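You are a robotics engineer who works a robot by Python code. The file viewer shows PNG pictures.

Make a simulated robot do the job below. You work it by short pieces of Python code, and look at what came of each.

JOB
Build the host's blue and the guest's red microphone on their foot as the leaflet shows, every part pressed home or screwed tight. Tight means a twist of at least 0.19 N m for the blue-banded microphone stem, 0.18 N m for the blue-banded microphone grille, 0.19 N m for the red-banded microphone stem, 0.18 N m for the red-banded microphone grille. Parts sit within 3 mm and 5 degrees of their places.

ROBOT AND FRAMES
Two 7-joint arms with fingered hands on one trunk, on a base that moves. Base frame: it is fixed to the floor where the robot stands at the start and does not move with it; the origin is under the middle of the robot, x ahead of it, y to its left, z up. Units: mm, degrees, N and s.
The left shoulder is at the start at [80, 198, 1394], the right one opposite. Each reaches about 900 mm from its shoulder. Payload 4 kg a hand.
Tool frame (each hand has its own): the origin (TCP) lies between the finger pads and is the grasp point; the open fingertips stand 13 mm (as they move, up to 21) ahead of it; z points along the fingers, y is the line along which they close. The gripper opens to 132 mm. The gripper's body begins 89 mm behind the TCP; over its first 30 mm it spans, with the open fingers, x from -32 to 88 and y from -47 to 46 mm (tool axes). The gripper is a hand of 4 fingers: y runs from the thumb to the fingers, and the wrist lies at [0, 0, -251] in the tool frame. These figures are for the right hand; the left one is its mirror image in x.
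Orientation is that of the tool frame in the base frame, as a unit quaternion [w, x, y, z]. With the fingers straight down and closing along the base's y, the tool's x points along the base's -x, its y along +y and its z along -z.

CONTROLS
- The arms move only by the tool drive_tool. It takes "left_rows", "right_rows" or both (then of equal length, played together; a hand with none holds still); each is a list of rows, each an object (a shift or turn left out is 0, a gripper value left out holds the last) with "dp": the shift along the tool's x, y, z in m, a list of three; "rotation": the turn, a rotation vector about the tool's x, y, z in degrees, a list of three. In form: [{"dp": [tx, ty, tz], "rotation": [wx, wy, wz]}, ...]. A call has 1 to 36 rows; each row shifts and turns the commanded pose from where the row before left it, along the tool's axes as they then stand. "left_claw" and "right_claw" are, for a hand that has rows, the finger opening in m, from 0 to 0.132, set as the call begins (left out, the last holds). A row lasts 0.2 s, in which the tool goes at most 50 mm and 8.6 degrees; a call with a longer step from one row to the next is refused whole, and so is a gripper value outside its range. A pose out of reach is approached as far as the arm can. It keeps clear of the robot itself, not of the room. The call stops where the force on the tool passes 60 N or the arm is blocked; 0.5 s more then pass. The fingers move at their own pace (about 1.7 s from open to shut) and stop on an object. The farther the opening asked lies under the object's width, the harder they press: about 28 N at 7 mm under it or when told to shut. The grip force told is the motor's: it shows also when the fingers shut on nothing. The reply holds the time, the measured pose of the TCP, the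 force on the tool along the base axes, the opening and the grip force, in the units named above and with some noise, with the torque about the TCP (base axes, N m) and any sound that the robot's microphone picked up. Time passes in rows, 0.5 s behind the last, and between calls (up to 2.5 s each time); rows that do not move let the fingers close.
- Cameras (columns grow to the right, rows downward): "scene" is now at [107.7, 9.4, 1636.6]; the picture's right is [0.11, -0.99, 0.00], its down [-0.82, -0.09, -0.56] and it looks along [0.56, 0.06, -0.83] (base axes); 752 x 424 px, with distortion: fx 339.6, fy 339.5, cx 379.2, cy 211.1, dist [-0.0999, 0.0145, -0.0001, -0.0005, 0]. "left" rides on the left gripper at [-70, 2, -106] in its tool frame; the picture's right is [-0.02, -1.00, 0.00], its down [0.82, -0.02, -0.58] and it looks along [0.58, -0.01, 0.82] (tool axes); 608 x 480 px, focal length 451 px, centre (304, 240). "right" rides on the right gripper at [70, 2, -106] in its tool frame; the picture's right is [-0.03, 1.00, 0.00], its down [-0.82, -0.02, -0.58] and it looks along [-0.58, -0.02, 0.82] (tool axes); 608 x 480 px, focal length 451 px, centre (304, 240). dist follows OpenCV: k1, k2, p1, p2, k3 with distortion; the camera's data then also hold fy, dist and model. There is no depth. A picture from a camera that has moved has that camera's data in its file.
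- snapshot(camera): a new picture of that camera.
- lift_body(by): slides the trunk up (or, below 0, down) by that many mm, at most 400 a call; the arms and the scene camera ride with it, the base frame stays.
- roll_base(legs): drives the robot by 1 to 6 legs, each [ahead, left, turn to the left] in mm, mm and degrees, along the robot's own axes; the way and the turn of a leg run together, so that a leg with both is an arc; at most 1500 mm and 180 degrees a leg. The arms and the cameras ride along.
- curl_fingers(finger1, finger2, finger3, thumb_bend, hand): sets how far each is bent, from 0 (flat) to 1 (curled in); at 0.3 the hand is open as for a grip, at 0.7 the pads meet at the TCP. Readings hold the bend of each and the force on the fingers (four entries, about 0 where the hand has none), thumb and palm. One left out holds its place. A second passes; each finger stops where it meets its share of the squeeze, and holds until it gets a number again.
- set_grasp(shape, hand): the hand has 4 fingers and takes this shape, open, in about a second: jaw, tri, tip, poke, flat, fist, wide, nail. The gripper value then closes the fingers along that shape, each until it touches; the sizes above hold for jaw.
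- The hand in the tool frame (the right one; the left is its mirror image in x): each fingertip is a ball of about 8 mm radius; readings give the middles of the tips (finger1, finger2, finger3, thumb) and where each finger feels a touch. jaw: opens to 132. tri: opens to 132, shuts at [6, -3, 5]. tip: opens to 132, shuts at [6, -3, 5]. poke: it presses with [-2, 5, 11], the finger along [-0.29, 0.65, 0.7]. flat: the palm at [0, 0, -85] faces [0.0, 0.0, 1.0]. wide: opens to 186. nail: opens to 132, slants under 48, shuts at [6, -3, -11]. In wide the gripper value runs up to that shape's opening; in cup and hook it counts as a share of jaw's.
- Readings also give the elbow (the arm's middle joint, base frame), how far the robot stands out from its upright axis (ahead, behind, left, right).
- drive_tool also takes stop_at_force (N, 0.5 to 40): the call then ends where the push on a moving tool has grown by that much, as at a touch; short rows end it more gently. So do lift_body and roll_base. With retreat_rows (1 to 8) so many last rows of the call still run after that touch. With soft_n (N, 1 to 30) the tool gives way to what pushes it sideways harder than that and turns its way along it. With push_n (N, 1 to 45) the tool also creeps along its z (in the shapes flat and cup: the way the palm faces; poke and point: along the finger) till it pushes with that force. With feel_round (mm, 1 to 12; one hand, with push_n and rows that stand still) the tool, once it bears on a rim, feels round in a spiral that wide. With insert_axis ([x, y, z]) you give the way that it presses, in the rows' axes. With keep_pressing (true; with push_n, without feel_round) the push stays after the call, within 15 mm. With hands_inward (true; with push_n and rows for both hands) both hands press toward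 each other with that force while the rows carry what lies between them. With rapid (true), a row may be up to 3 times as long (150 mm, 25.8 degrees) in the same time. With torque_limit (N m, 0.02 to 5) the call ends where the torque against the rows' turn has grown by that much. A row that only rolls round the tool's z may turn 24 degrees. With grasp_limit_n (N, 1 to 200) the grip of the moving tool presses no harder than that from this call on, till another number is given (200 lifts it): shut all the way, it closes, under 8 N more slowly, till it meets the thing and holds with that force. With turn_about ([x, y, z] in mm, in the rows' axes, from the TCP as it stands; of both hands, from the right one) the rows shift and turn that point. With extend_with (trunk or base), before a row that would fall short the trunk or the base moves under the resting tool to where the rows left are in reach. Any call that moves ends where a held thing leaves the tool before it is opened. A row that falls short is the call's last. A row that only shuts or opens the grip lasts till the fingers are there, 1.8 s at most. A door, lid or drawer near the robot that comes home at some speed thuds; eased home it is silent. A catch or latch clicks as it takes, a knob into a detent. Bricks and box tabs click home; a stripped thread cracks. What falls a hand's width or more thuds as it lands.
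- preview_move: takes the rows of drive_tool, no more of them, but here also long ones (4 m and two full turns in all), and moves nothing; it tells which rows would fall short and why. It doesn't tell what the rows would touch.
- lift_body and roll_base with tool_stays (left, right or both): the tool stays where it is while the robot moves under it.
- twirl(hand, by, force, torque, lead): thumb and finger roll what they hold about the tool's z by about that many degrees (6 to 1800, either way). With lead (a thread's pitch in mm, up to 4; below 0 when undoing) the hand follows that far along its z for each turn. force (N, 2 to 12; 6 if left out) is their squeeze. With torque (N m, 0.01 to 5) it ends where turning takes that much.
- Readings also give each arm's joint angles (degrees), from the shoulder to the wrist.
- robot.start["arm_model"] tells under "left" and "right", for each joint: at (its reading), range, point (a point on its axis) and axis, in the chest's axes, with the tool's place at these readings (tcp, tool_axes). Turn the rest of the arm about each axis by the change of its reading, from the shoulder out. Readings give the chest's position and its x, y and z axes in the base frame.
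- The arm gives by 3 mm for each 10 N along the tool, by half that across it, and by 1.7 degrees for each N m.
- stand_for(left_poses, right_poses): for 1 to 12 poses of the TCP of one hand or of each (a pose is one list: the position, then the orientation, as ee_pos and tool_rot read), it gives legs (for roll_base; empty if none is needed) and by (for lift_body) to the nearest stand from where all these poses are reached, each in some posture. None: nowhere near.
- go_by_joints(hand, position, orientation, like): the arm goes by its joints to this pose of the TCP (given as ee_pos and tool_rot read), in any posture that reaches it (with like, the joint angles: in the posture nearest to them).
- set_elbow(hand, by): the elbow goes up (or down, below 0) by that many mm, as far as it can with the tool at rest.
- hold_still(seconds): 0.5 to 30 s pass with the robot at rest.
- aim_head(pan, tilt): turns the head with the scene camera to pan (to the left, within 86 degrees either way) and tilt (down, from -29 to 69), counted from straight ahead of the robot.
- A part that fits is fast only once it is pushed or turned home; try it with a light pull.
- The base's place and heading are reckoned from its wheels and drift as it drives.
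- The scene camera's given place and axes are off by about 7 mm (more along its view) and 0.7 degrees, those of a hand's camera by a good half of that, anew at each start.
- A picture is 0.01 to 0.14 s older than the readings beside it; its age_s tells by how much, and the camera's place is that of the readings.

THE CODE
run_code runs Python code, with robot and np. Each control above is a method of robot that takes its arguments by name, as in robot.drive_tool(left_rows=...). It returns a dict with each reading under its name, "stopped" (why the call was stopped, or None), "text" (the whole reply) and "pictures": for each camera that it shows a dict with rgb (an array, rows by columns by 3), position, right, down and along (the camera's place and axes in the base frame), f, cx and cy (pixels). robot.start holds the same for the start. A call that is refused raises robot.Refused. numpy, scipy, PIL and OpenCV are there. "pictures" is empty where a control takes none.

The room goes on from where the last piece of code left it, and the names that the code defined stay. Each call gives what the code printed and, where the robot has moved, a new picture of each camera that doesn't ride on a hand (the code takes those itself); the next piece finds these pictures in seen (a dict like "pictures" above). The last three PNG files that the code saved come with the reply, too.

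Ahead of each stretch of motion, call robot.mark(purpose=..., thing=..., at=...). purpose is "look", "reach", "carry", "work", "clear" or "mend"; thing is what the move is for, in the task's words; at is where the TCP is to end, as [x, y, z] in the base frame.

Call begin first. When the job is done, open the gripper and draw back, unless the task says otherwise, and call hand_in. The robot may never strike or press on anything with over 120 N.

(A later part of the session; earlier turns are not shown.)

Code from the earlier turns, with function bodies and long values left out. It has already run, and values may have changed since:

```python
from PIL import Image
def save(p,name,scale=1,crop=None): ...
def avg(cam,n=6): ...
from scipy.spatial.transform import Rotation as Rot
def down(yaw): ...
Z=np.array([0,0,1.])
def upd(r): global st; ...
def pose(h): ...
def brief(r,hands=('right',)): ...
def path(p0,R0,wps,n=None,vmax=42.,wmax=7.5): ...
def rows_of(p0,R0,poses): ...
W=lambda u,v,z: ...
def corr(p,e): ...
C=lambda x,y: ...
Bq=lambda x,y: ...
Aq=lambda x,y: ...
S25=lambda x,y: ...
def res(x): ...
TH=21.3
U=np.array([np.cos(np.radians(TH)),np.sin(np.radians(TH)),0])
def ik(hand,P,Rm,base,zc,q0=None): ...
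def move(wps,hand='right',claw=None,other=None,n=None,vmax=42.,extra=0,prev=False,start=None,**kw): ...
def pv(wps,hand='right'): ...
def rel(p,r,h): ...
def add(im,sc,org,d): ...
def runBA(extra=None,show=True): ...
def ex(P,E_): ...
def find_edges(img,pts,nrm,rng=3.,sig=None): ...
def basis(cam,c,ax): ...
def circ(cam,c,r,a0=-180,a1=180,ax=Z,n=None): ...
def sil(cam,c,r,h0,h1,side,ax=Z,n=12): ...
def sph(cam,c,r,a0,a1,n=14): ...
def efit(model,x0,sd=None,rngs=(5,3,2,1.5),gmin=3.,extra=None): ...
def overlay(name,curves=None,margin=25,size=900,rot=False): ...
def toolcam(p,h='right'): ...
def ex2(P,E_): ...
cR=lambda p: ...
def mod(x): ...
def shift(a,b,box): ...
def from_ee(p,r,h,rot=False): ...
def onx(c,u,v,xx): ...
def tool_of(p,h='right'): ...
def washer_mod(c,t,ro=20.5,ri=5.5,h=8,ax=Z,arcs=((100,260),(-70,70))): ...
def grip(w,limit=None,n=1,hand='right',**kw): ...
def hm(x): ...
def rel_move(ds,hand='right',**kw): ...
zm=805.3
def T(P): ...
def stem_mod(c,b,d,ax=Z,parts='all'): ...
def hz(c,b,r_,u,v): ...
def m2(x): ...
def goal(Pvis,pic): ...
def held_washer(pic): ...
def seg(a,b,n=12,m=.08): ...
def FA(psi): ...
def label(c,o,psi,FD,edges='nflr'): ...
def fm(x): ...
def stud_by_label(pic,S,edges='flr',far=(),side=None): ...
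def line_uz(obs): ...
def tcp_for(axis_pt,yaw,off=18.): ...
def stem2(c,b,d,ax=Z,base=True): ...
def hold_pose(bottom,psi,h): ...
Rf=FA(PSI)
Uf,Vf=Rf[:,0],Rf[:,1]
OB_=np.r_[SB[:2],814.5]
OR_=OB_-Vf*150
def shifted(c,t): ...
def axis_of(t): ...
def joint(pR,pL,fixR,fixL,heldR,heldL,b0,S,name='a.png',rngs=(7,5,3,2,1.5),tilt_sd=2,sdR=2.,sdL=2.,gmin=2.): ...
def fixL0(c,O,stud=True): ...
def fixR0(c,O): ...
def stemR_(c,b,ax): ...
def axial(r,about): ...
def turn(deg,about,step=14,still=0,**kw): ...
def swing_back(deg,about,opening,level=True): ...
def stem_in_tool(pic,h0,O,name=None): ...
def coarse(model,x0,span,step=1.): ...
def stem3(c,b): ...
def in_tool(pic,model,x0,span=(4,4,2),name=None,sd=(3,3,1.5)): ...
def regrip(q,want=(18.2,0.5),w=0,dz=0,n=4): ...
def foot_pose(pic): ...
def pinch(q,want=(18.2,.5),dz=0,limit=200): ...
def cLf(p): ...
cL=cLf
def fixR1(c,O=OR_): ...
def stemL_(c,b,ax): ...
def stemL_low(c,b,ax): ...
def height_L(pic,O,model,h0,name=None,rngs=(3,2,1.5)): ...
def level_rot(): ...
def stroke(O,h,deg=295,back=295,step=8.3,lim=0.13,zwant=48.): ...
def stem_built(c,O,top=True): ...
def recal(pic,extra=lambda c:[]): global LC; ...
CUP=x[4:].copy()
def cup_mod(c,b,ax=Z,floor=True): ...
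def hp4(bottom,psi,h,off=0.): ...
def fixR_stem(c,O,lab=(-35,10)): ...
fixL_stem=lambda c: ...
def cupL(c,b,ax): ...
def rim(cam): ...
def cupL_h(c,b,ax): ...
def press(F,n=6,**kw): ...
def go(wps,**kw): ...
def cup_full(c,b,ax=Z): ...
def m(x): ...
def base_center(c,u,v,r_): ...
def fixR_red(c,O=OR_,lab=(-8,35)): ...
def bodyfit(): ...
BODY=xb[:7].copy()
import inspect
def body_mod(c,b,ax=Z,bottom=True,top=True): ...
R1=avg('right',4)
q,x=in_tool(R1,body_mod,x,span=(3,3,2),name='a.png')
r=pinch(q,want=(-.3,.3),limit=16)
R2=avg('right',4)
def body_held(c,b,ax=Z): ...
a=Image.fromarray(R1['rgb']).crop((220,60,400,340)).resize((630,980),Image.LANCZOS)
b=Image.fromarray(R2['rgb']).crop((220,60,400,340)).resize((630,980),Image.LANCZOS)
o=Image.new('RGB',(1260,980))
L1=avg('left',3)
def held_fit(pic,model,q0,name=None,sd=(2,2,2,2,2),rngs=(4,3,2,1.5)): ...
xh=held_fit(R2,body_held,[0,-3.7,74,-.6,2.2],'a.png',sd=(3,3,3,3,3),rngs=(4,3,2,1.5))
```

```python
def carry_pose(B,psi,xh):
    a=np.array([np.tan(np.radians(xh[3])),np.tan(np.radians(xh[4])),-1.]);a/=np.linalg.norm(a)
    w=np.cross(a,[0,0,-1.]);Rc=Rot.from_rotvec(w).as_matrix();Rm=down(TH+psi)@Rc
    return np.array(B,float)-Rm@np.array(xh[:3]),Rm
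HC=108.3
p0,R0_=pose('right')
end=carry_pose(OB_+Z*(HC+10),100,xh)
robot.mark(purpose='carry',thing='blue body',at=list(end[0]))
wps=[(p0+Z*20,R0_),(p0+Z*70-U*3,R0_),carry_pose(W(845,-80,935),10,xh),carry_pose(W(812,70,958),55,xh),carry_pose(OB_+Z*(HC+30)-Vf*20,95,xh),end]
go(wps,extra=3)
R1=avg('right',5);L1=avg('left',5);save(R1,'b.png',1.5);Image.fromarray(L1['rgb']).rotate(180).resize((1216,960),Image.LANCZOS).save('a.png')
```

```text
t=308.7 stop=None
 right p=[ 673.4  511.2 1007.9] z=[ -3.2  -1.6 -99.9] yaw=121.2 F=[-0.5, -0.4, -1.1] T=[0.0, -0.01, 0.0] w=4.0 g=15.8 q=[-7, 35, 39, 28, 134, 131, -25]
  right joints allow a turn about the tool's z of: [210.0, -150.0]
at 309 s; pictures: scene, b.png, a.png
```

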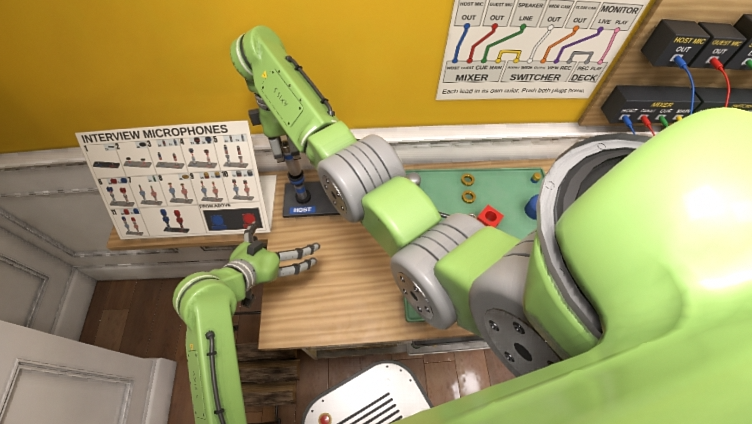

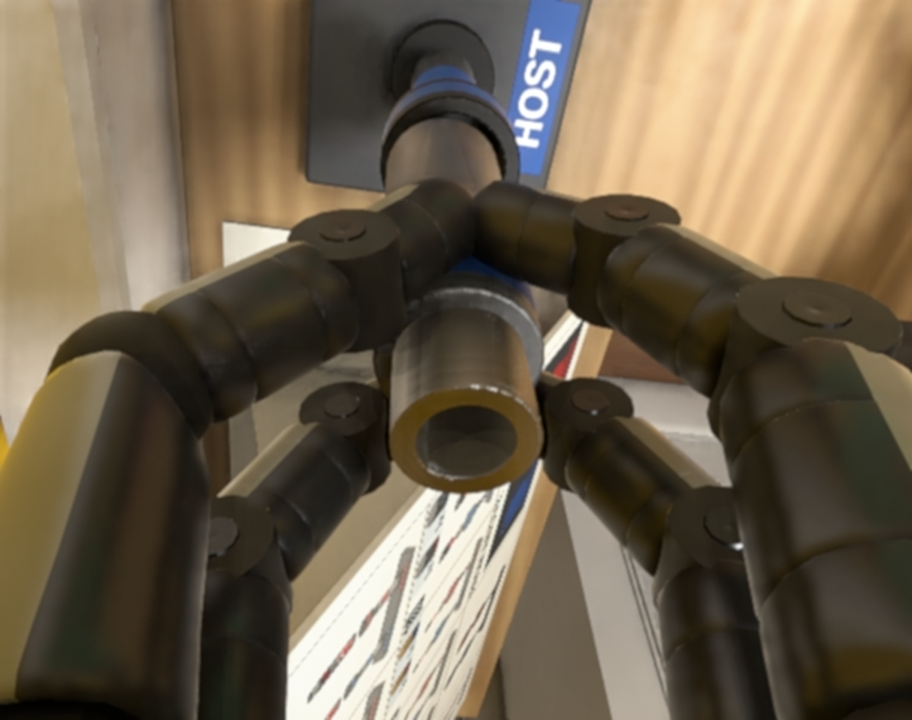

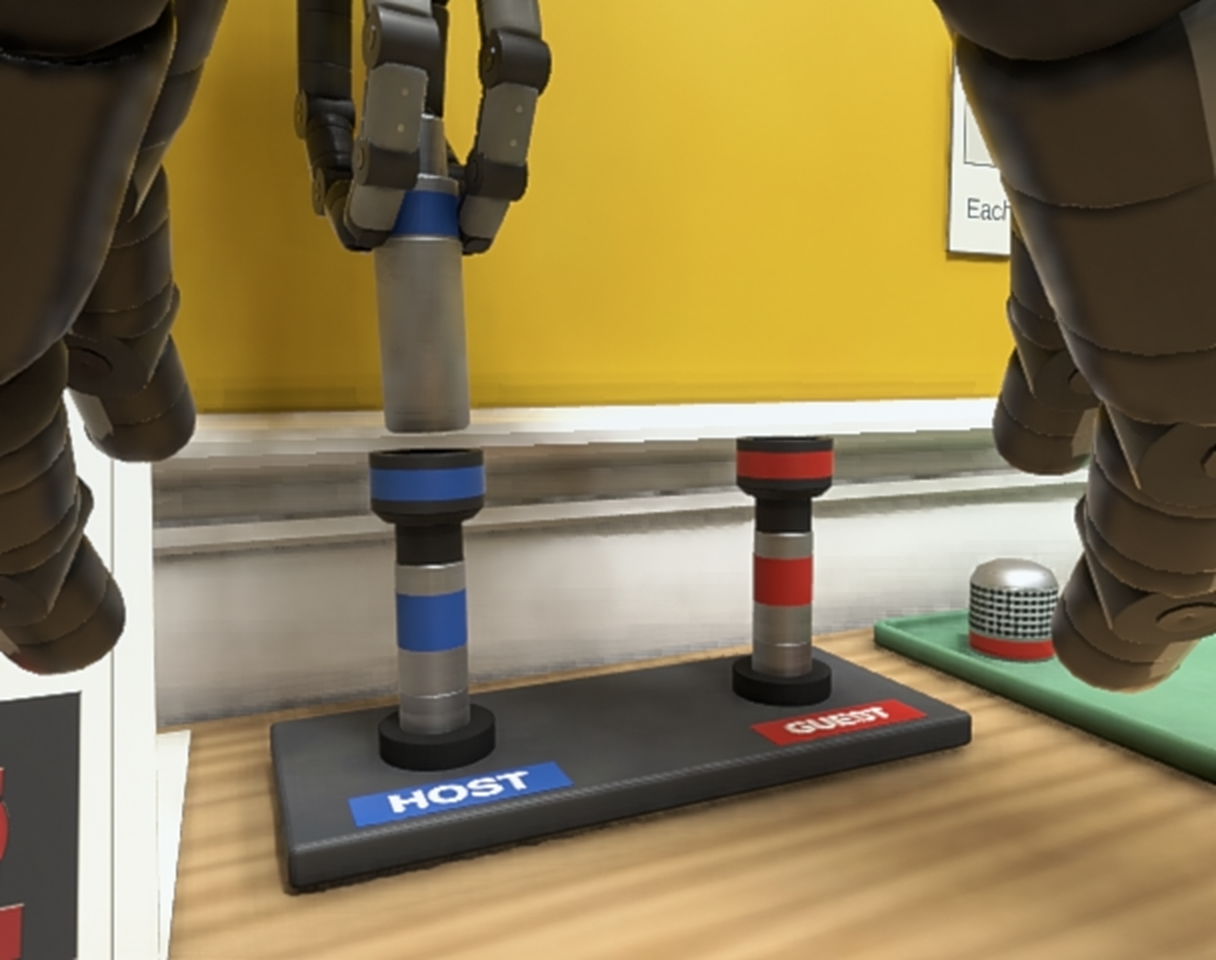

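```python
def cup_built_R(c,O):
    ro,ri,H,b0,b1,rn,hf=CUP;b=O+Z*69.8
    return [(c,circ(c,b+Z*b0,ro,-55,55)),(c,circ(c,b+Z*b1,ro,-55,55)),(c,circ(c,b+Z*H,ri,-60,60)),(c,circ(c,b+Z*H,ro,70,110)),(c,circ(c,b+Z*H,ro,-110,-70))]
def cup_built_L(c,O):
    ro,ri,H,b0,b1,rn,hf=CUP;b=O+Z*69.8
    return [(c,circ(c,b+Z*b0,ro,-60,60)),(c,circ(c,b+Z*b1,ro,-60,60))]+[(c,sil(c,b,ro,22,37,s)) for s in(1,-1)]
def labR(c,O,side=-1,lab=(-35,30)):
    P=lambda a,b,z=.1:O+Rf@[a,b,z]
    return [(c,seg(P(-30,lab[0]),P(-30,lab[1]))),(c,seg(P(-50,lab[0]),P(-50,lab[1]))),(c,seg(P(-30,side*35.05),P(-50,side*35.05),8))]
def body_L(c,b,ax,hi=52):
    ro=BODY[0];return [(c,sil(c,b,ro,2,hi,s,ax=ax,n=24)) for s in(1,-1)]+[(c,circ(c,b,ro,-60,60,ax=ax))]
def body_R(c,b,ax):
    ro,rn,rb,H,hs,b0,b1=BODY
    return [(c,circ(c,b+ax*H,rb,-180,180,ax=ax,n=24)),(c,circ(c,b+ax*H,rn,95,265,ax=ax)),(c,circ(c,b,ro,-80,80,ax=ax))]+[(c,sil(c,b,ro,3,22,s,ax=ax,n=8)) for s in(1,-1)]
xh=held_fit(R1,body_R,[0.6,-5.5,72.7,-.3,2.6],'b.png',sd=(3,3,3,3,3))
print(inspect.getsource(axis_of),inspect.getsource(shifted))
tp,tR=tool_of(R1);b0=tp+tR@xh[:3];print(Rf.T@(b0-OB_))
S=OB_+Z*HC
d,ax=joint(R1,L1,lambda c:cup_built_R(c,OB_)+labR(c,OB_,1,(-20,33)),lambda c:fixL0(c,OB_,False)+stem_built(c,OB_)+cup_built_L(c,OB_),body_R,body_L,b0,S,sdL=.7,tilt_sd=2,rngs=(6,4,3,2,1.5))
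```

```text
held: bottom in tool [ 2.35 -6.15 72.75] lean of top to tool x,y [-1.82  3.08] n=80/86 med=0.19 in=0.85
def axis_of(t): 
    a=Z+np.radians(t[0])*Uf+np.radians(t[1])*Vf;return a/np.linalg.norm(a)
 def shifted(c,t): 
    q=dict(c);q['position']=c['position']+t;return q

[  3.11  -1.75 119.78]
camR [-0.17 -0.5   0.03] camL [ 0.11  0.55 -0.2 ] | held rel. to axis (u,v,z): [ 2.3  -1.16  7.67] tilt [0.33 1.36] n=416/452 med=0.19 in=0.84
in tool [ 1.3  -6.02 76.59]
at 309 s; pictures: b.png, a.png
```

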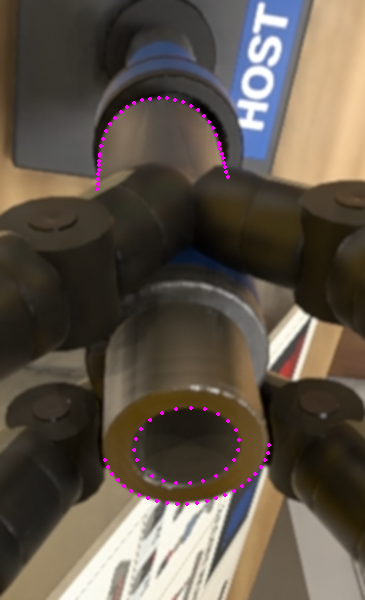

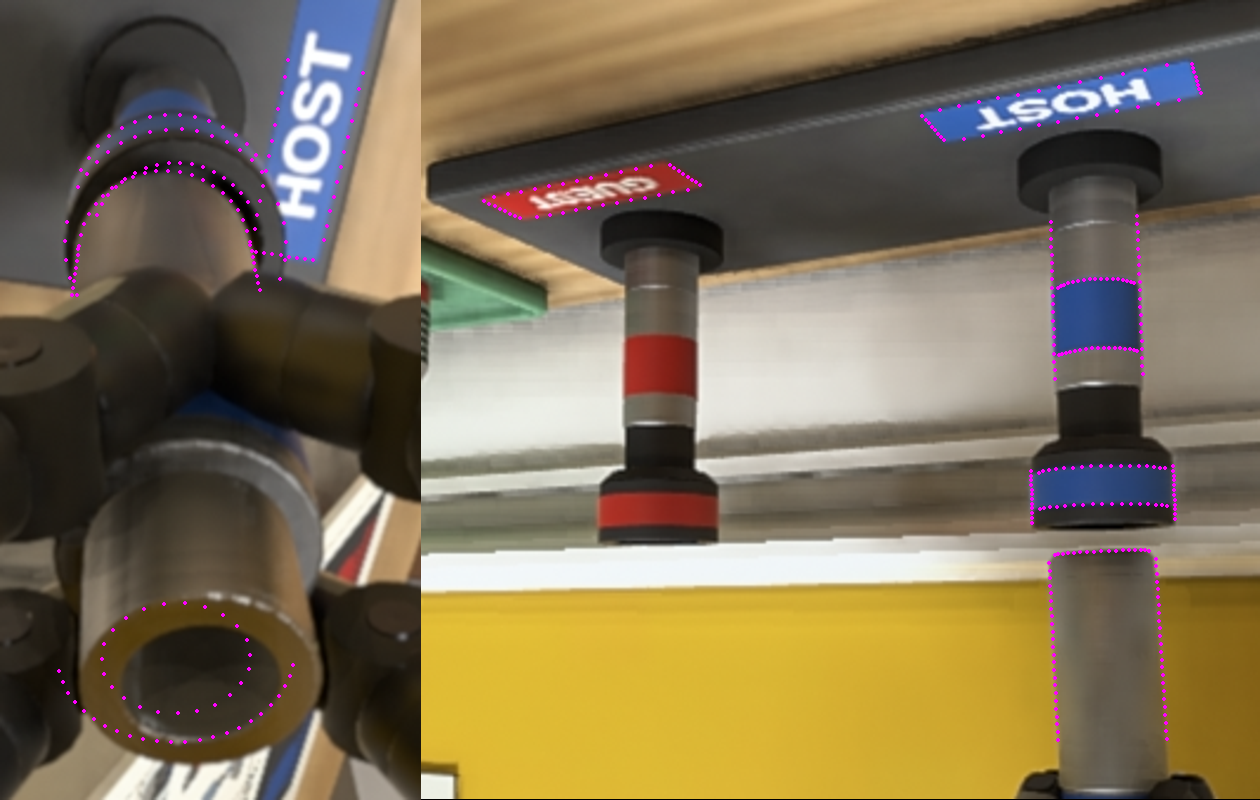

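```python
def joint(pR,pL,fixR,fixL,heldR,heldL,b0,S,name='a.png',rngs=(7,5,3,2,1.5),tilt_sd=2,sdR=2.,sdL=.7,gmin=2.,t0=(0,0),sdb=4):
    c1,c2=cR(pR),cL(pL)
    def m(x):
        a,b=shifted(c1,x[:3]),shifted(c2,x[3:6]);ax=axis_of(x[9:11])
        return fixR(a)+fixL(b)+heldR(a,x[6:9],ax)+heldL(b,x[6:9],ax)
    x=efit(m,np.r_[np.zeros(6),b0,t0],sd=[sdR]*3+[sdL]*3+[sdb]*3+[tilt_sd,tilt_sd],rngs=rngs,gmin=gmin)
    d=x[6:9]-S;print('camR',x[:3],'camL',x[3:6],'| held rel. to axis (u,v,z):',Rf.T@d,'tilt',x[9:11],efit.q);overlay(name,size=800)
    tp,tR=tool_of(pR);print('in tool',tR.T@(x[6:9]-tp-x[:3]))
    joint.x=x;return d,axis_of(x[9:11])
def world_of(pic,xh):
    tp,tR=tool_of(pic);a=tR@np.array([np.tan(np.radians(xh[3])),np.tan(np.radians(xh[4])),-1.]);a/=np.linalg.norm(a)
    return tp+tR@xh[:3],np.degrees([a@Uf,a@Vf])
b0,t0=world_of(R1,xh);print(Rf.T@(b0-S),t0)
fRb=lambda c:cup_built_R(c,OB_)+labR(c,OB_,1,(-20,33));fLb=lambda c:fixL0(c,OB_,False)+stem_built(c,OB_)+cup_built_L(c,OB_)
d,ax=joint(R1,L1,fRb,fLb,body_R,body_L,b0,S,t0=t0,rngs=(6,4,3,2,1.5))
```

```text
[ 3.11 -1.75 11.48] [-1.19  1.46]
camR [-0.95  0.15 -3.32] camL [ 0.14  0.52 -0.21] | held rel. to axis (u,v,z): [ 2.27 -1.19  7.99] tilt [-1.22  1.51] n=430/452 med=0.18 in=0.86
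in tool [ 2.28 -6.18 72.92]
at 309 s; pictures: a.png
```

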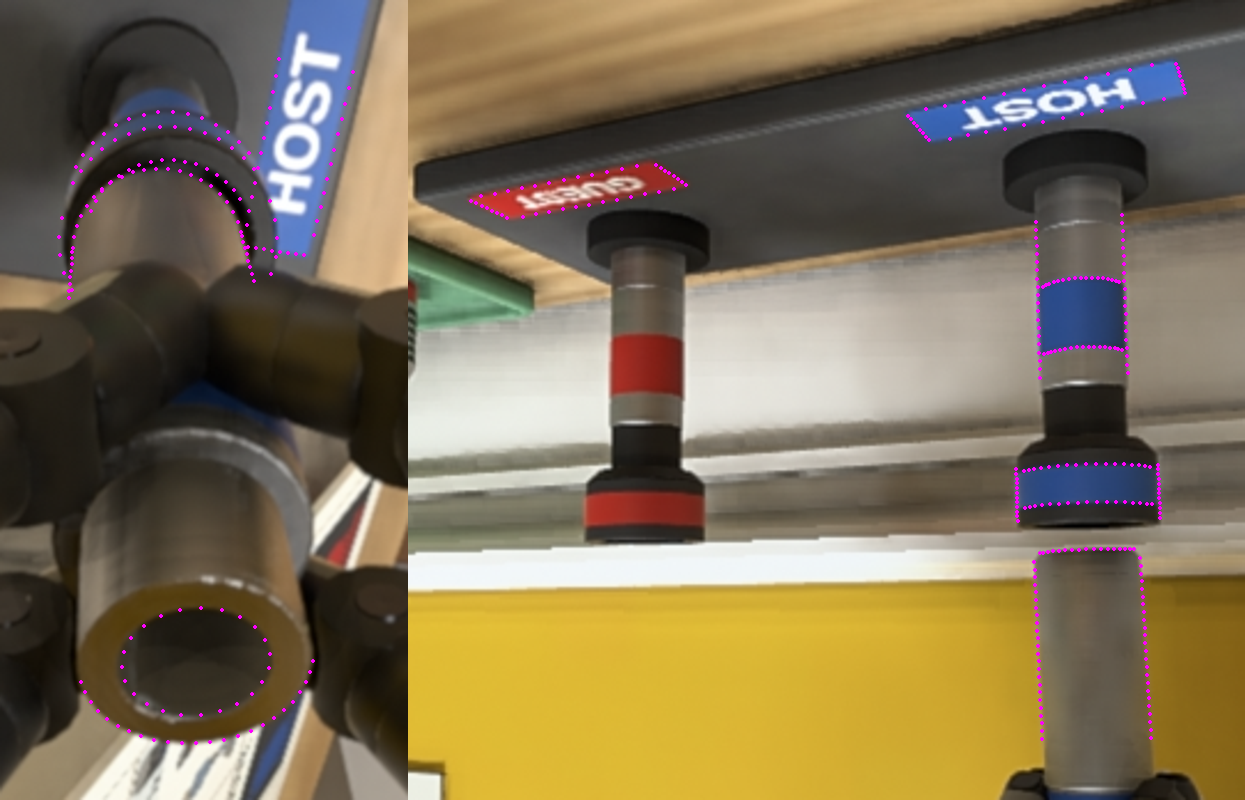

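```python
def adj(d,ax,h,qb):
    p0,R0_=pose('right');r=R0_@np.array(qb);Rc=Rot.from_rotvec(np.cross(ax,Z)).as_matrix()
    return p0+r-Rc@r-d+Z*h,Rc@R0_
e=adj(d,ax,2.5,xh[:3])
robot.mark(purpose='carry',thing='blue body',at=list(e[0]))
move([e],n=3,extra=2)
R1=avg('right',5);L1=avg('left',5)
xh=held_fit(R1,body_R,xh);b0,t0=world_of(R1,xh)
d,ax=joint(R1,L1,fRb,fLb,body_R,body_L,b0-Z*2.5,S,t0=t0,rngs=(5,3,2,1.5))
```

```text
t=309.8 stop=None
 right p=[ 674.6  510.4 1001.4] z=[ -6.    0.4 -99.8] yaw=121.1 F=[-0.6, 0.2, -1.5] T=[0.03, 0.01, 0.03] w=4.0 g=15.8 q=[-6, 35, 38, 28, 136, 130, -25]
  right joints allow a turn about the tool's z of: [210.0, -150.0]
held: bottom in tool [ 2.29 -6.3  72.72] lean of top to tool x,y [-1.78  3.17] n=80/86 med=0.20 in=0.85
camR [ 0.49 -0.62 -1.17] camL [ 0.13  0.52 -0.2 ] | held rel. to axis (u,v,z): [0.3  0.19 1.79] tilt [ 0.12 -0.1 ] n=409/452 med=0.22 in=0.84
in tool [ 1.36 -6.3  76.69]
at 310 s; pictures: scene, a.png
```

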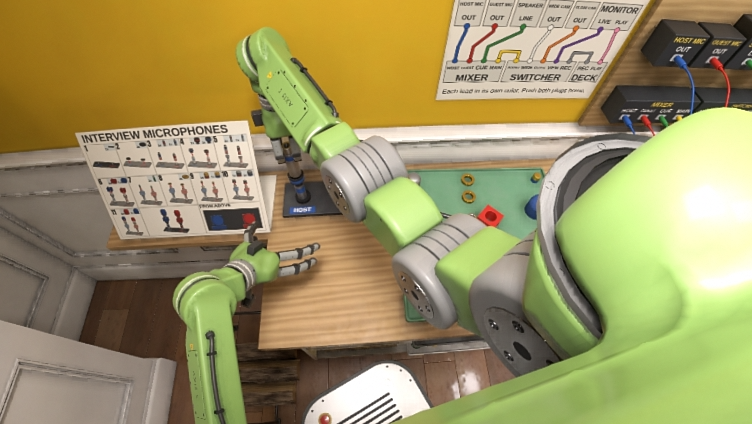

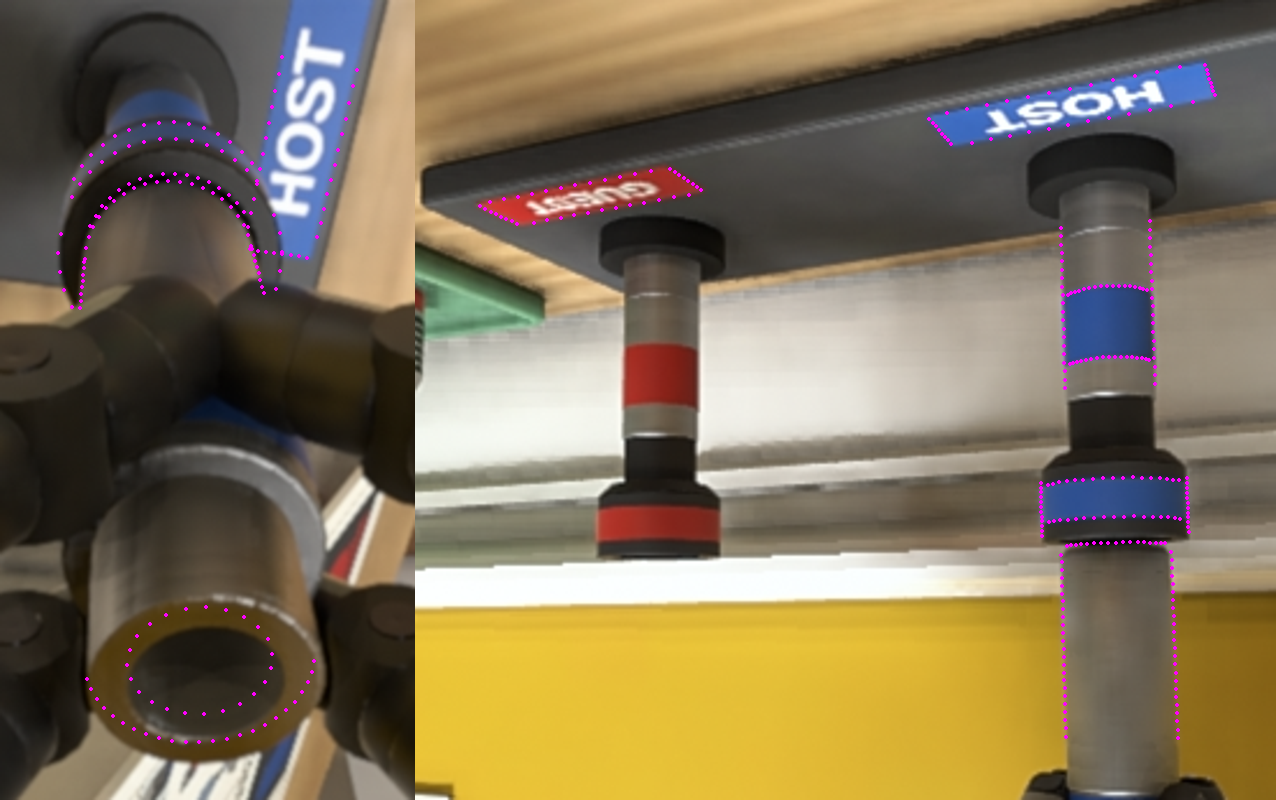

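```python
robot.mark(purpose='carry',thing='blue body',at=list(pose('right')[0]-Z*22))
c=-d*[1,1,0]*.7
r=rel_move([c-Z*2]+[-Z*3.5]*7,stop_at_force=5)
L1=avg('left',4);R1=avg('right',3)
def bodyL_band(c,b,ax): 
    ro,rn,rb,H,hs,b0,b1=BODY
    return [(c,circ(c,b+ax*b0,ro,-25,25,ax=ax,n=9))]+[(c,sil(c,b,ro,26,52,s,ax=ax)) for s in(1,-1)]
height_L(L1,OB_,bodyL_band,110-(1001.4-r['right_ee_pos'][2]),name='a.png')
```

```text
t=312.1 stop=stopped in row 8 (right hand): the force on the tool changed by as much as was asked; the commanded pose now lies on the row's line, as far along as the tool got
 right p=[673.6 510.  979.3] z=[ -6.2   0.  -99.8] yaw=121.2 F=[-1.3, 0.9, -1.6] T=[0.0, 0.02, 0.0] w=3.6 g=15.6 q=[-6, 35, 35, 29, 138, 126, -23]
  right joints allow a turn about the tool's z of: [200.0, -150.0] | heard: snap | stopped in row 8 (right hand): the force on the tool changed by as much as was asked; the commanded pose now lies on the row's line, as far along as the tool got
height 90.32 side 0.09 tilt 0.26 cam [-0.1   0.6  -0.05] n=110/113 med=0.19 in=0.95
at 312 s; pictures: scene, a.png
```

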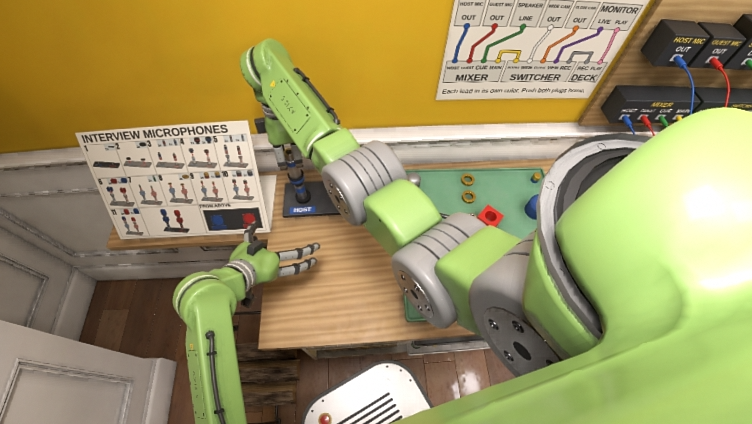

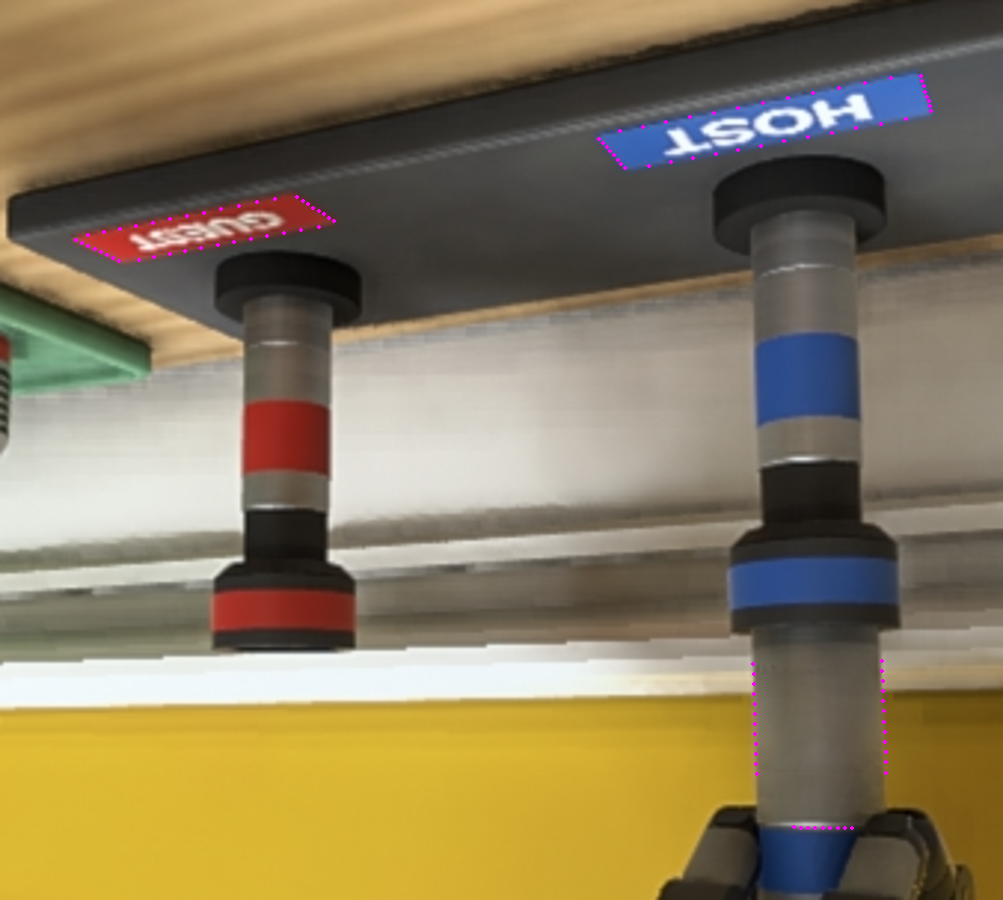

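```python
robot.mark(purpose='work',thing='blue body',at=list(pose('right')[0]))
r=press(12,n=4,soft_n=2)
L1=avg('left',4)
height_L(L1,OB_,bodyL_band,90.)
```

```text
t=313.1 stop=None
 right p=[673.5 510.1 978.9] z=[ -5.3   0.7 -99.9] yaw=121.2 F=[-2.2, -2.7, 11.5] T=[-0.07, 0.06, -0.02] w=3.7 g=16.0 q=[-6, 35, 34, 30, 139, 126, -22]
  right joints allow a turn about the tool's z of: [200.0, -150.0]
  mean [-2.71, -2.02, 7.93]
height 90.28 side 0.16 tilt 0.13 cam [-0.35  0.08  0.06] n=110/113 med=0.17 in=0.97
at 313 s; pictures: scene
```

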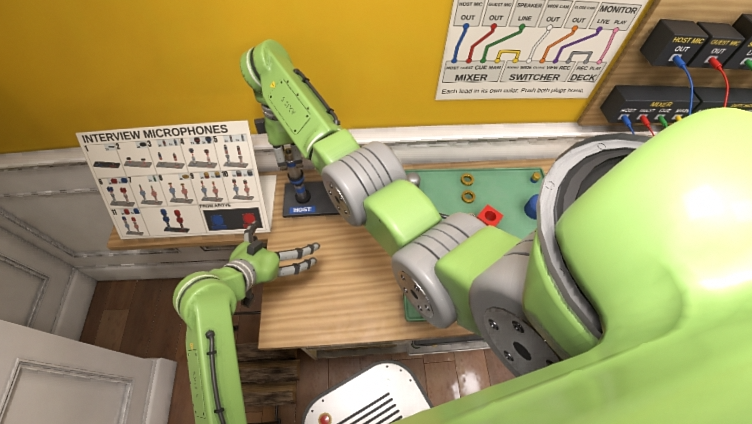

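```python
HB=90.3
robot.mark(purpose='clear',thing='blue body',at=list(pose('right')[0]+Z*55))
r=rel_move([Z*2.5]*2+[Z*0]*2,claw=46,grasp_limit_n=200)
p0,R0_=pose('right')
bR=W(665,-194,zm)
e=hold_pose(bR,55,130)
robot.mark(purpose='reach',thing='red body',at=list(e[0]))
go([(p0+Z*30,R0_),(p0+Z*58,down(TH+98)),(W(790,130,1040),down(TH+85)),(W(700,-110,990),down(TH+60)),e],extra=2)
R1=avg('right',4);save(R1,'b.png',1.5)
q,x=in_tool(R1,body_mod,bR,span=(6,6,2),name='a.png')
print([(j['range']) for j in robot.start['arm_model']['right']['joints']] if 'joints' in robot.start['arm_model']['right'] else robot.start['arm_model']['right'])
```

```text
t=314.2 stop=None
 right p=[672.7 510.4 976.6] z=[ -5.9   0.1 -99.8] yaw=121.2 F=[-1.0, 0.4, 0.6] T=[-0.01, 0.02, -0.01] w=47.4 g=0.1 q=[-6, 35, 35, 30, 138, 126, -23]
  right joints allow a turn about the tool's z of: [200.0, -150.0]
t=317.9 stop=None
 right p=[695.6  77.1 939.6] z=[  -0.5    0.6 -100. ] yaw=76.6 F=[0.4, 0.0, -0.6] T=[-0.01, -0.02, -0.02] w=46.8 g=0.0 q=[43, -29, 71, 66, 128, 138, -35]
  right joints allow a turn about the tool's z of: [220.0, -130.0]
seen at [691.28  64.59 804.85] in tool [ 14.57   1.96 133.86] n=103/117 med=0.24 in=0.79
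{'at': [-24.56, -39.57, 90.61, 66.98, 106.0, 163.67, 40.56], 'range': [[-107.0, 107.0], [-66.0, 124.0], [-26.0, 95.0], [2.0, 147.0], [-164.0, 164.0], [-164.0, 164.0], [-172.0, 172.0]], 'point': [[78.1, -198.3, 100.2], [78.2, -198.3, 0.1], [-19.0, -242.6, -129.5], [120.5, -178.9, -206.8], [214.3, -136.1, -192.6], [380.8, -60.0, -94.9], [380.9, -60.0, -164.9]], 'axis': [[0.0013, 0.0005, -1.0], [0.4156, -0.9095, 0.0001], [0.4156, -0.9095, 0.0001], [0.4156, -0.9095, 0.0001], [0.8023, 0.3667, 0.471], [0.6587, 0.5634, -0.4987], [0.0017, 0.0006, -1.0]], 'slides': [False, False, False, False, False, False, False], 'tcp': [381.2, -59.9, -346.3], 'tool_axes': [[-1.0, 0.0001, -0.0017], [0.0001, 1.0, 0.0005], [0.0017, 0.0006, -1.0]]}
at 318 s; pictures: scene, b.png, a.png
```

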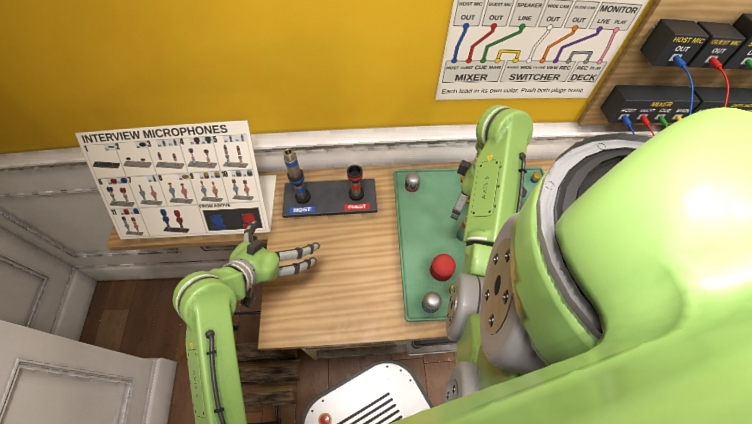

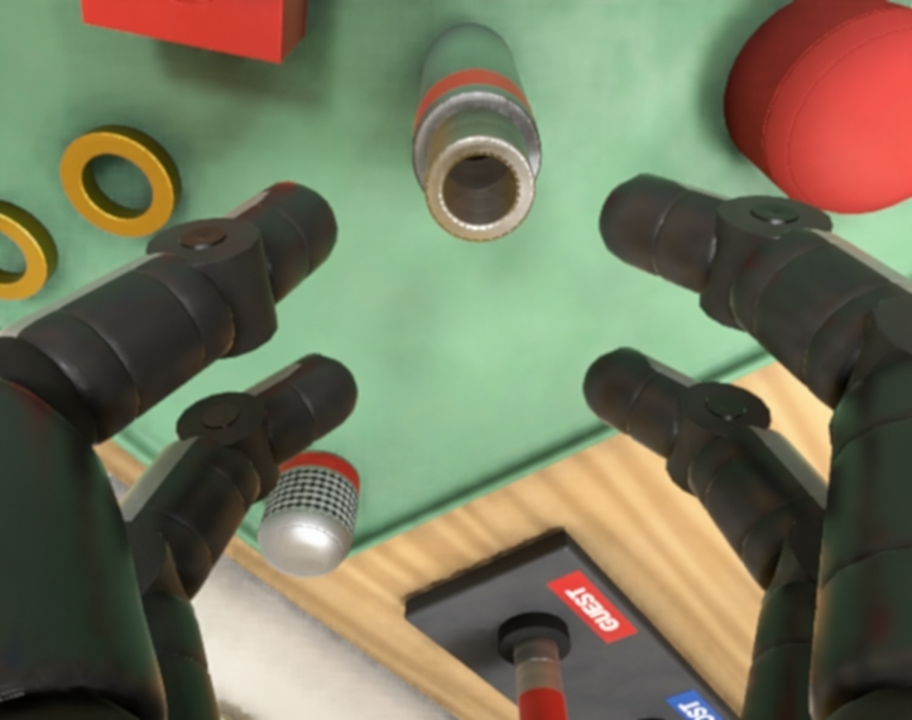

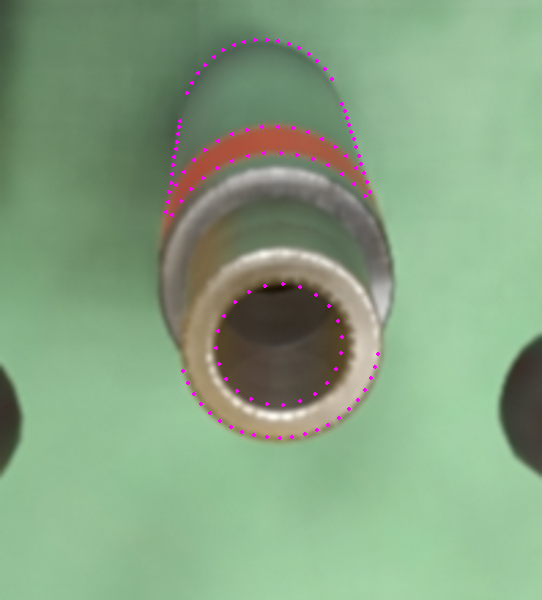

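```python
Rrings=R1
e=hold_pose(x,55,70);tgt=goal(e[0],R1)
robot.mark(purpose='reach',thing='red body',at=list(tgt))
go([(tgt+Z*35,e[1]),(tgt,e[1])],vmax=22,extra=2)
R1=avg('right',4)
q,x=in_tool(R1,body_mod,x,span=(3,3,2),name='a.png')
tp,tR=tool_of(R1);qq=tR.T@(x+Z*70-tp);print('at ball height in tool',qq)
r=pinch(qq)
R2=avg('right',4);save(R2,'b.png',1.5)
xh=held_fit(R2,body_R,[18.2,.5,q[2]],'a.png',sd=(3,3,3,3,3))
```

```text
t=319.1 stop=None
 right p=[694.6  81.8 879.8] z=[   0.4   -0.5 -100. ] yaw=76.2 F=[0.1, -0.6, -0.4] T=[0.01, 0.0, -0.01] w=46.8 g=0.1 q=[41, -26, 60, 66, 136, 124, -25]
  right joints allow a turn about the tool's z of: [210.0, -150.0]
seen at [689.86  63.42 806.89] in tool [18.51  1.45 72.9 ] n=105/117 med=0.31 in=0.64
at ball height in tool [18.8   1.07  2.9 ]
t=321.8 stop=None
 right p=[693.6  80.3 879.4] z=[   0.5   -0.3 -100. ] yaw=76.2 F=[0.6, -0.9, 0.4] T=[0.02, -0.02, -0.03] w=16.7 g=27.5 q=[41, -27, 61, 66, 136, 124, -25]
  right joints allow a turn about the tool's z of: [210.0, -150.0]
  ff [7.8, 0.1, 0.0, 0.1, 7.7, 0.0] [[17.3, 19.7, 4.4], [-17.9, 5.9, 5.0], [-17.5, -5.6, 4.4], [18.7, -19.8, 5.1]]
held: bottom in tool [18.09  0.36 73.3 ] lean of top to tool x,y [ 0.15 -0.03] n=59/86 med=0.19 in=0.71
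at 322 s; pictures: scene, b.png, a.png
```

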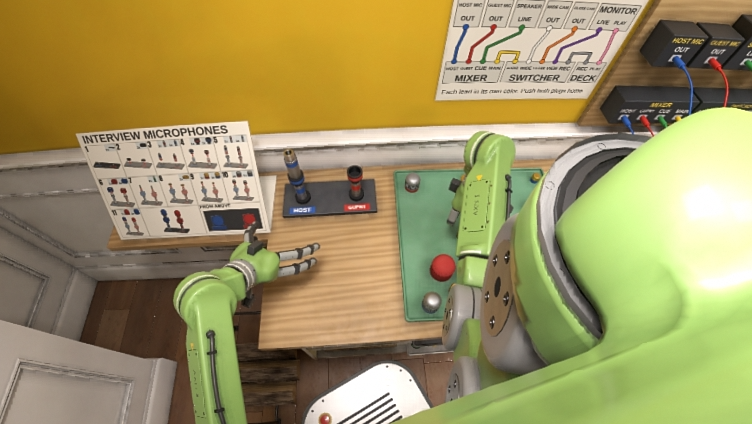

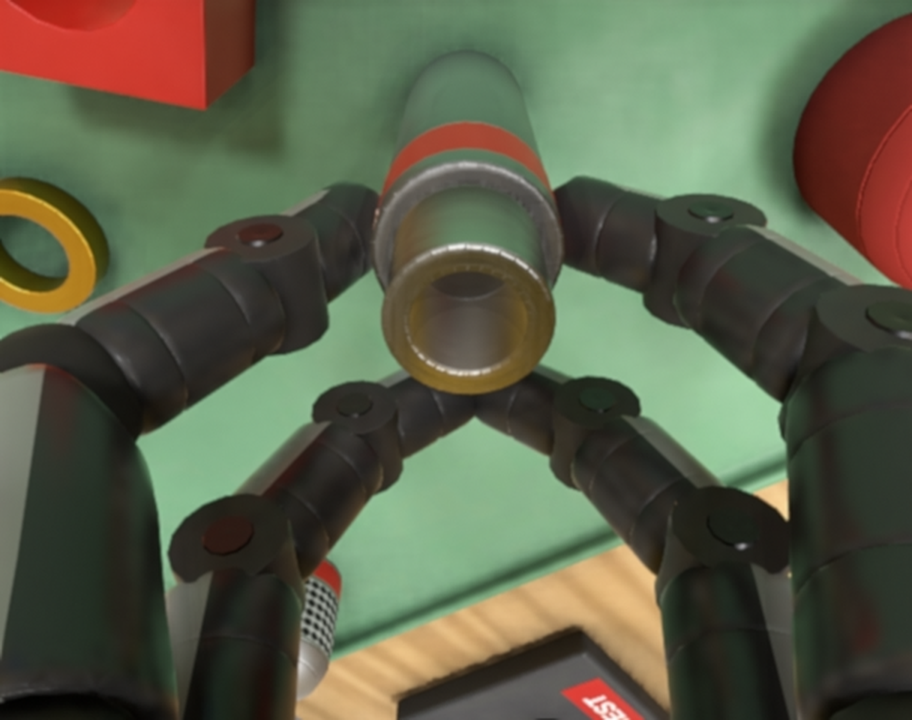

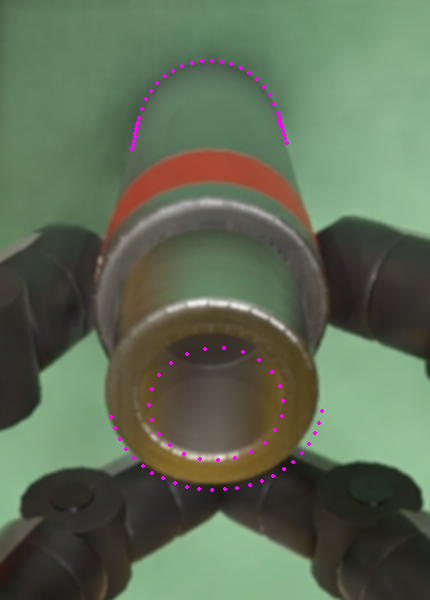

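```python
def body_R2(c,b,ax):
    ro,rn,rb,H,hs,b0,b1=BODY
    return [(c,circ(c,b+ax*b0,ro,-55,55,ax=ax)),(c,circ(c,b+ax*b1,ro,-55,55,ax=ax)),(c,circ(c,b+ax*H,rn,95,265,ax=ax)),(c,circ(c,b,ro,-75,75,ax=ax))]+[(c,sil(c,b,ro,3,50,s,ax=ax,n=12)) for s in(1,-1)]
xh=held_fit(R2,body_R2,[18.4,.3,73.3,.3,-.3],sd=(3,3,3,2,2))
p0,R0_=pose('right')
S=OR_+Z*HC
end=carry_pose(S+Z*9,55,xh)
robot.mark(purpose='carry',thing='red body',at=list(end[0]))
wps=[(p0+Z*8,R0_),(p0+Z*55,R0_),carry_pose(W(735,-70,935),55,xh),carry_pose(S+Z*26-Vf*18-Uf*10,55,xh),end]
r=go(wps,extra=3,claw=0);print(r['right_finger forces'])
R1=avg('right',5);L1=avg('left',5);save(R1,'b.png',1.5)
xh=held_fit(R1,body_R2,xh);b0,t0=world_of(R1,xh)
fRr=lambda c:cup_built_R(c,OR_)+labR(c,OR_,1,(8,33));fLr=lambda c:fixL0(c,OR_,False)+stem_built(c,OR_)+cup_built_L(c,OR_)
d,ax=joint(R1,L1,fRr,fLr,body_R2,body_L,b0,S,t0=t0,rngs=(6,4,3,2,1.5))
```

```text
held: bottom in tool [18.14  0.36 72.63] lean of top to tool x,y [ 1.04 -0.24] n=95/99 med=0.25 in=0.87
t=325.0 stop=None
 right p=[ 733.8  390.8 1004.1] z=[  -0.3   -1.5 -100. ] yaw=76.2 F=[-0.2, 0.4, -1.1] T=[0.05, -0.05, 0.04] w=15.9 g=28.0 q=[5, 19, 47, 44, 123, 143, -2]
  right joints allow a turn about the tool's z of: [190.0, -180.0]
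[23.7, 0.1, 0.0, 0.0, 23.5, 0.1]
held: bottom in tool [18.52  0.01 74.86] lean of top to tool x,y [0.43 0.33] n=78/99 med=0.46 in=0.60
camR [-0.55 -1.22 -3.23] camL [-0.21 -0.01 -0.04] | held rel. to axis (u,v,z): [0.9  0.02 7.73] tilt [-0.79 -0.26] n=438/465 med=0.18 in=0.90
in tool [18.9  -0.06 72.08]
at 325 s; pictures: scene, b.png, a.png
```

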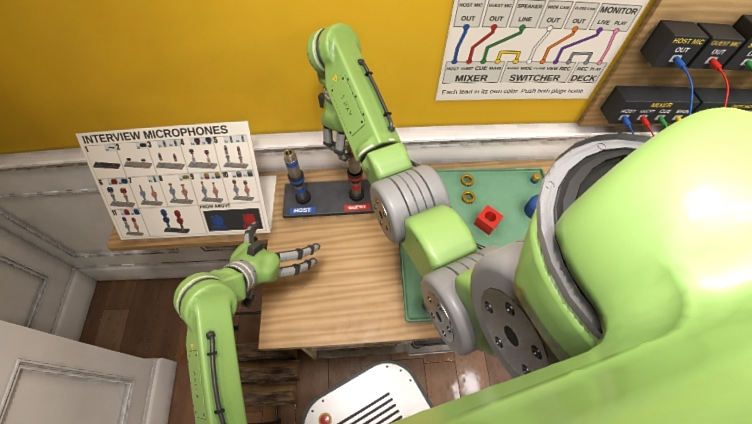

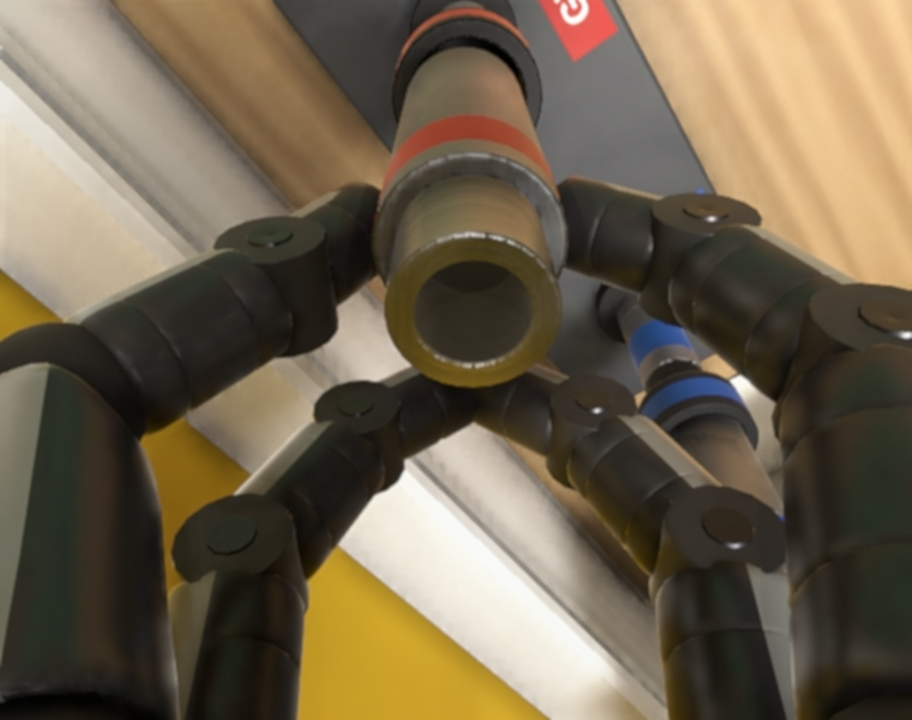

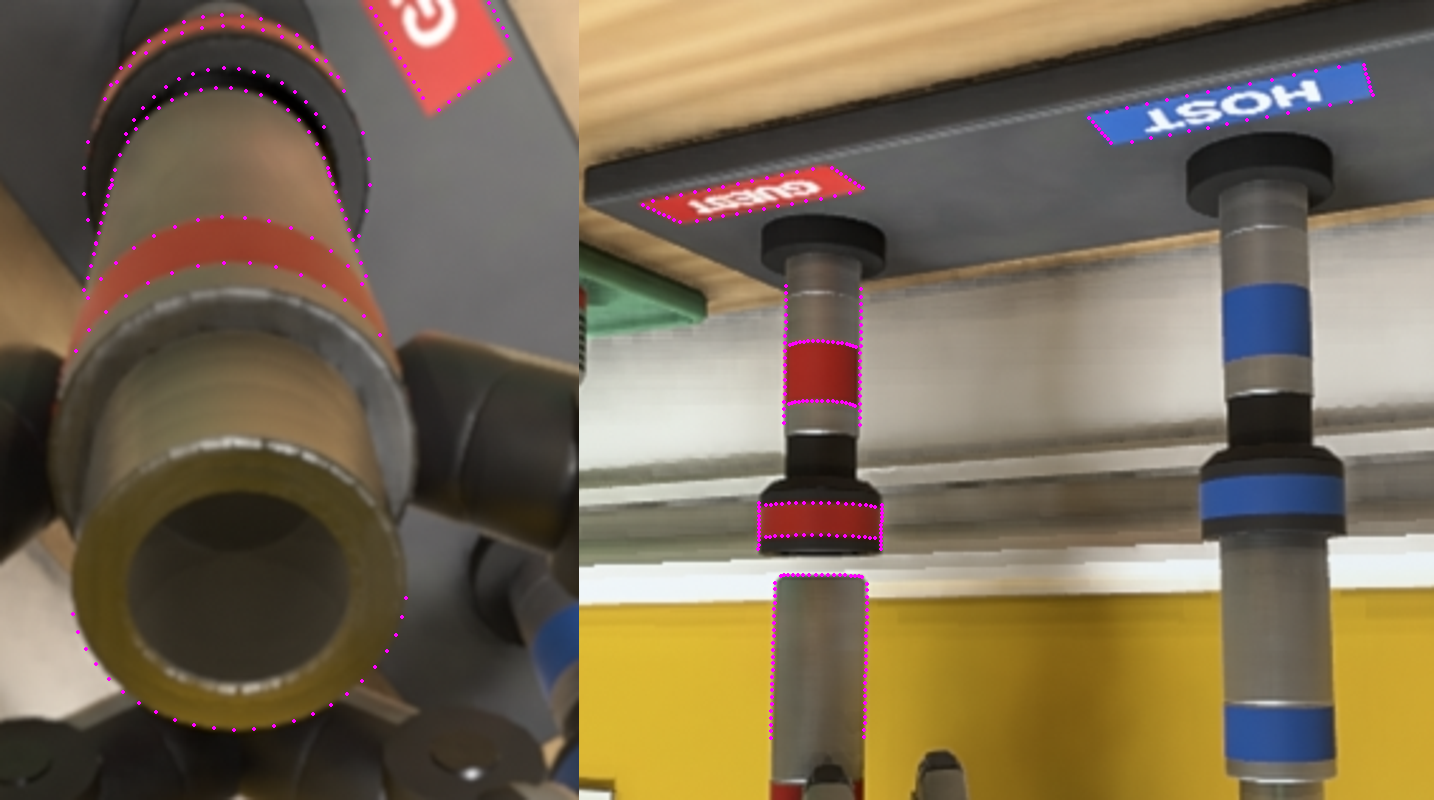

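```python
def insert(d,ax,qb,depth,h=2.,F=6,step=3.5,n0=2):
    e=adj(d,ax,h,qb);p0,R0_=pose('right');ps=path(p0,R0_,[e],n=n0)
    n=int(np.ceil((depth+h)/step));ps+=[(e[0]-Z*(depth+h)*(i+1)/n,e[1]) for i in range(n)]
    r=upd(robot.drive_tool(right_rows=rows_of(p0,R0_,ps),stop_at_force=F));brief(r);print('went down',p0[2]-r['right_ee_pos'][2],'from',d[2]);return r
robot.mark(purpose='carry',thing='red body',at=list(pose('right')[0]-Z*26))
r=insert(d,ax,[18.9,0,72.1],25)
L1=avg('left',4)
height_L(L1,OR_,bodyL_band,90.3,name='a.png')
```

```text
t=327.7 stop=stopped in row 10 (right hand): the force on the tool changed by as much as was asked; the commanded pose now lies on the row's line, as far along as the tool got
 right p=[733.6 390.5 978.6] z=[  -1.2   -2.7 -100. ] yaw=76.1 F=[-1.1, 1.4, -0.7] T=[0.02, 0.05, -0.03] w=16.3 g=28.2 q=[5, 20, 42, 45, 126, 138, 2]
  right joints allow a turn about the tool's z of: [180.0, -190.0] | heard: snap | stopped in row 10 (right hand): the force on the tool changed by as much as was asked; the commanded pose now lies on the row's line, as far along as the tool got
went down 25.5 from 7.7345768439957965
height 89.70 side 0.01 tilt 0.50 cam [ 0.04  0.6  -0.14] n=110/113 med=0.17 in=0.95
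at 328 s; pictures: scene, a.png
```

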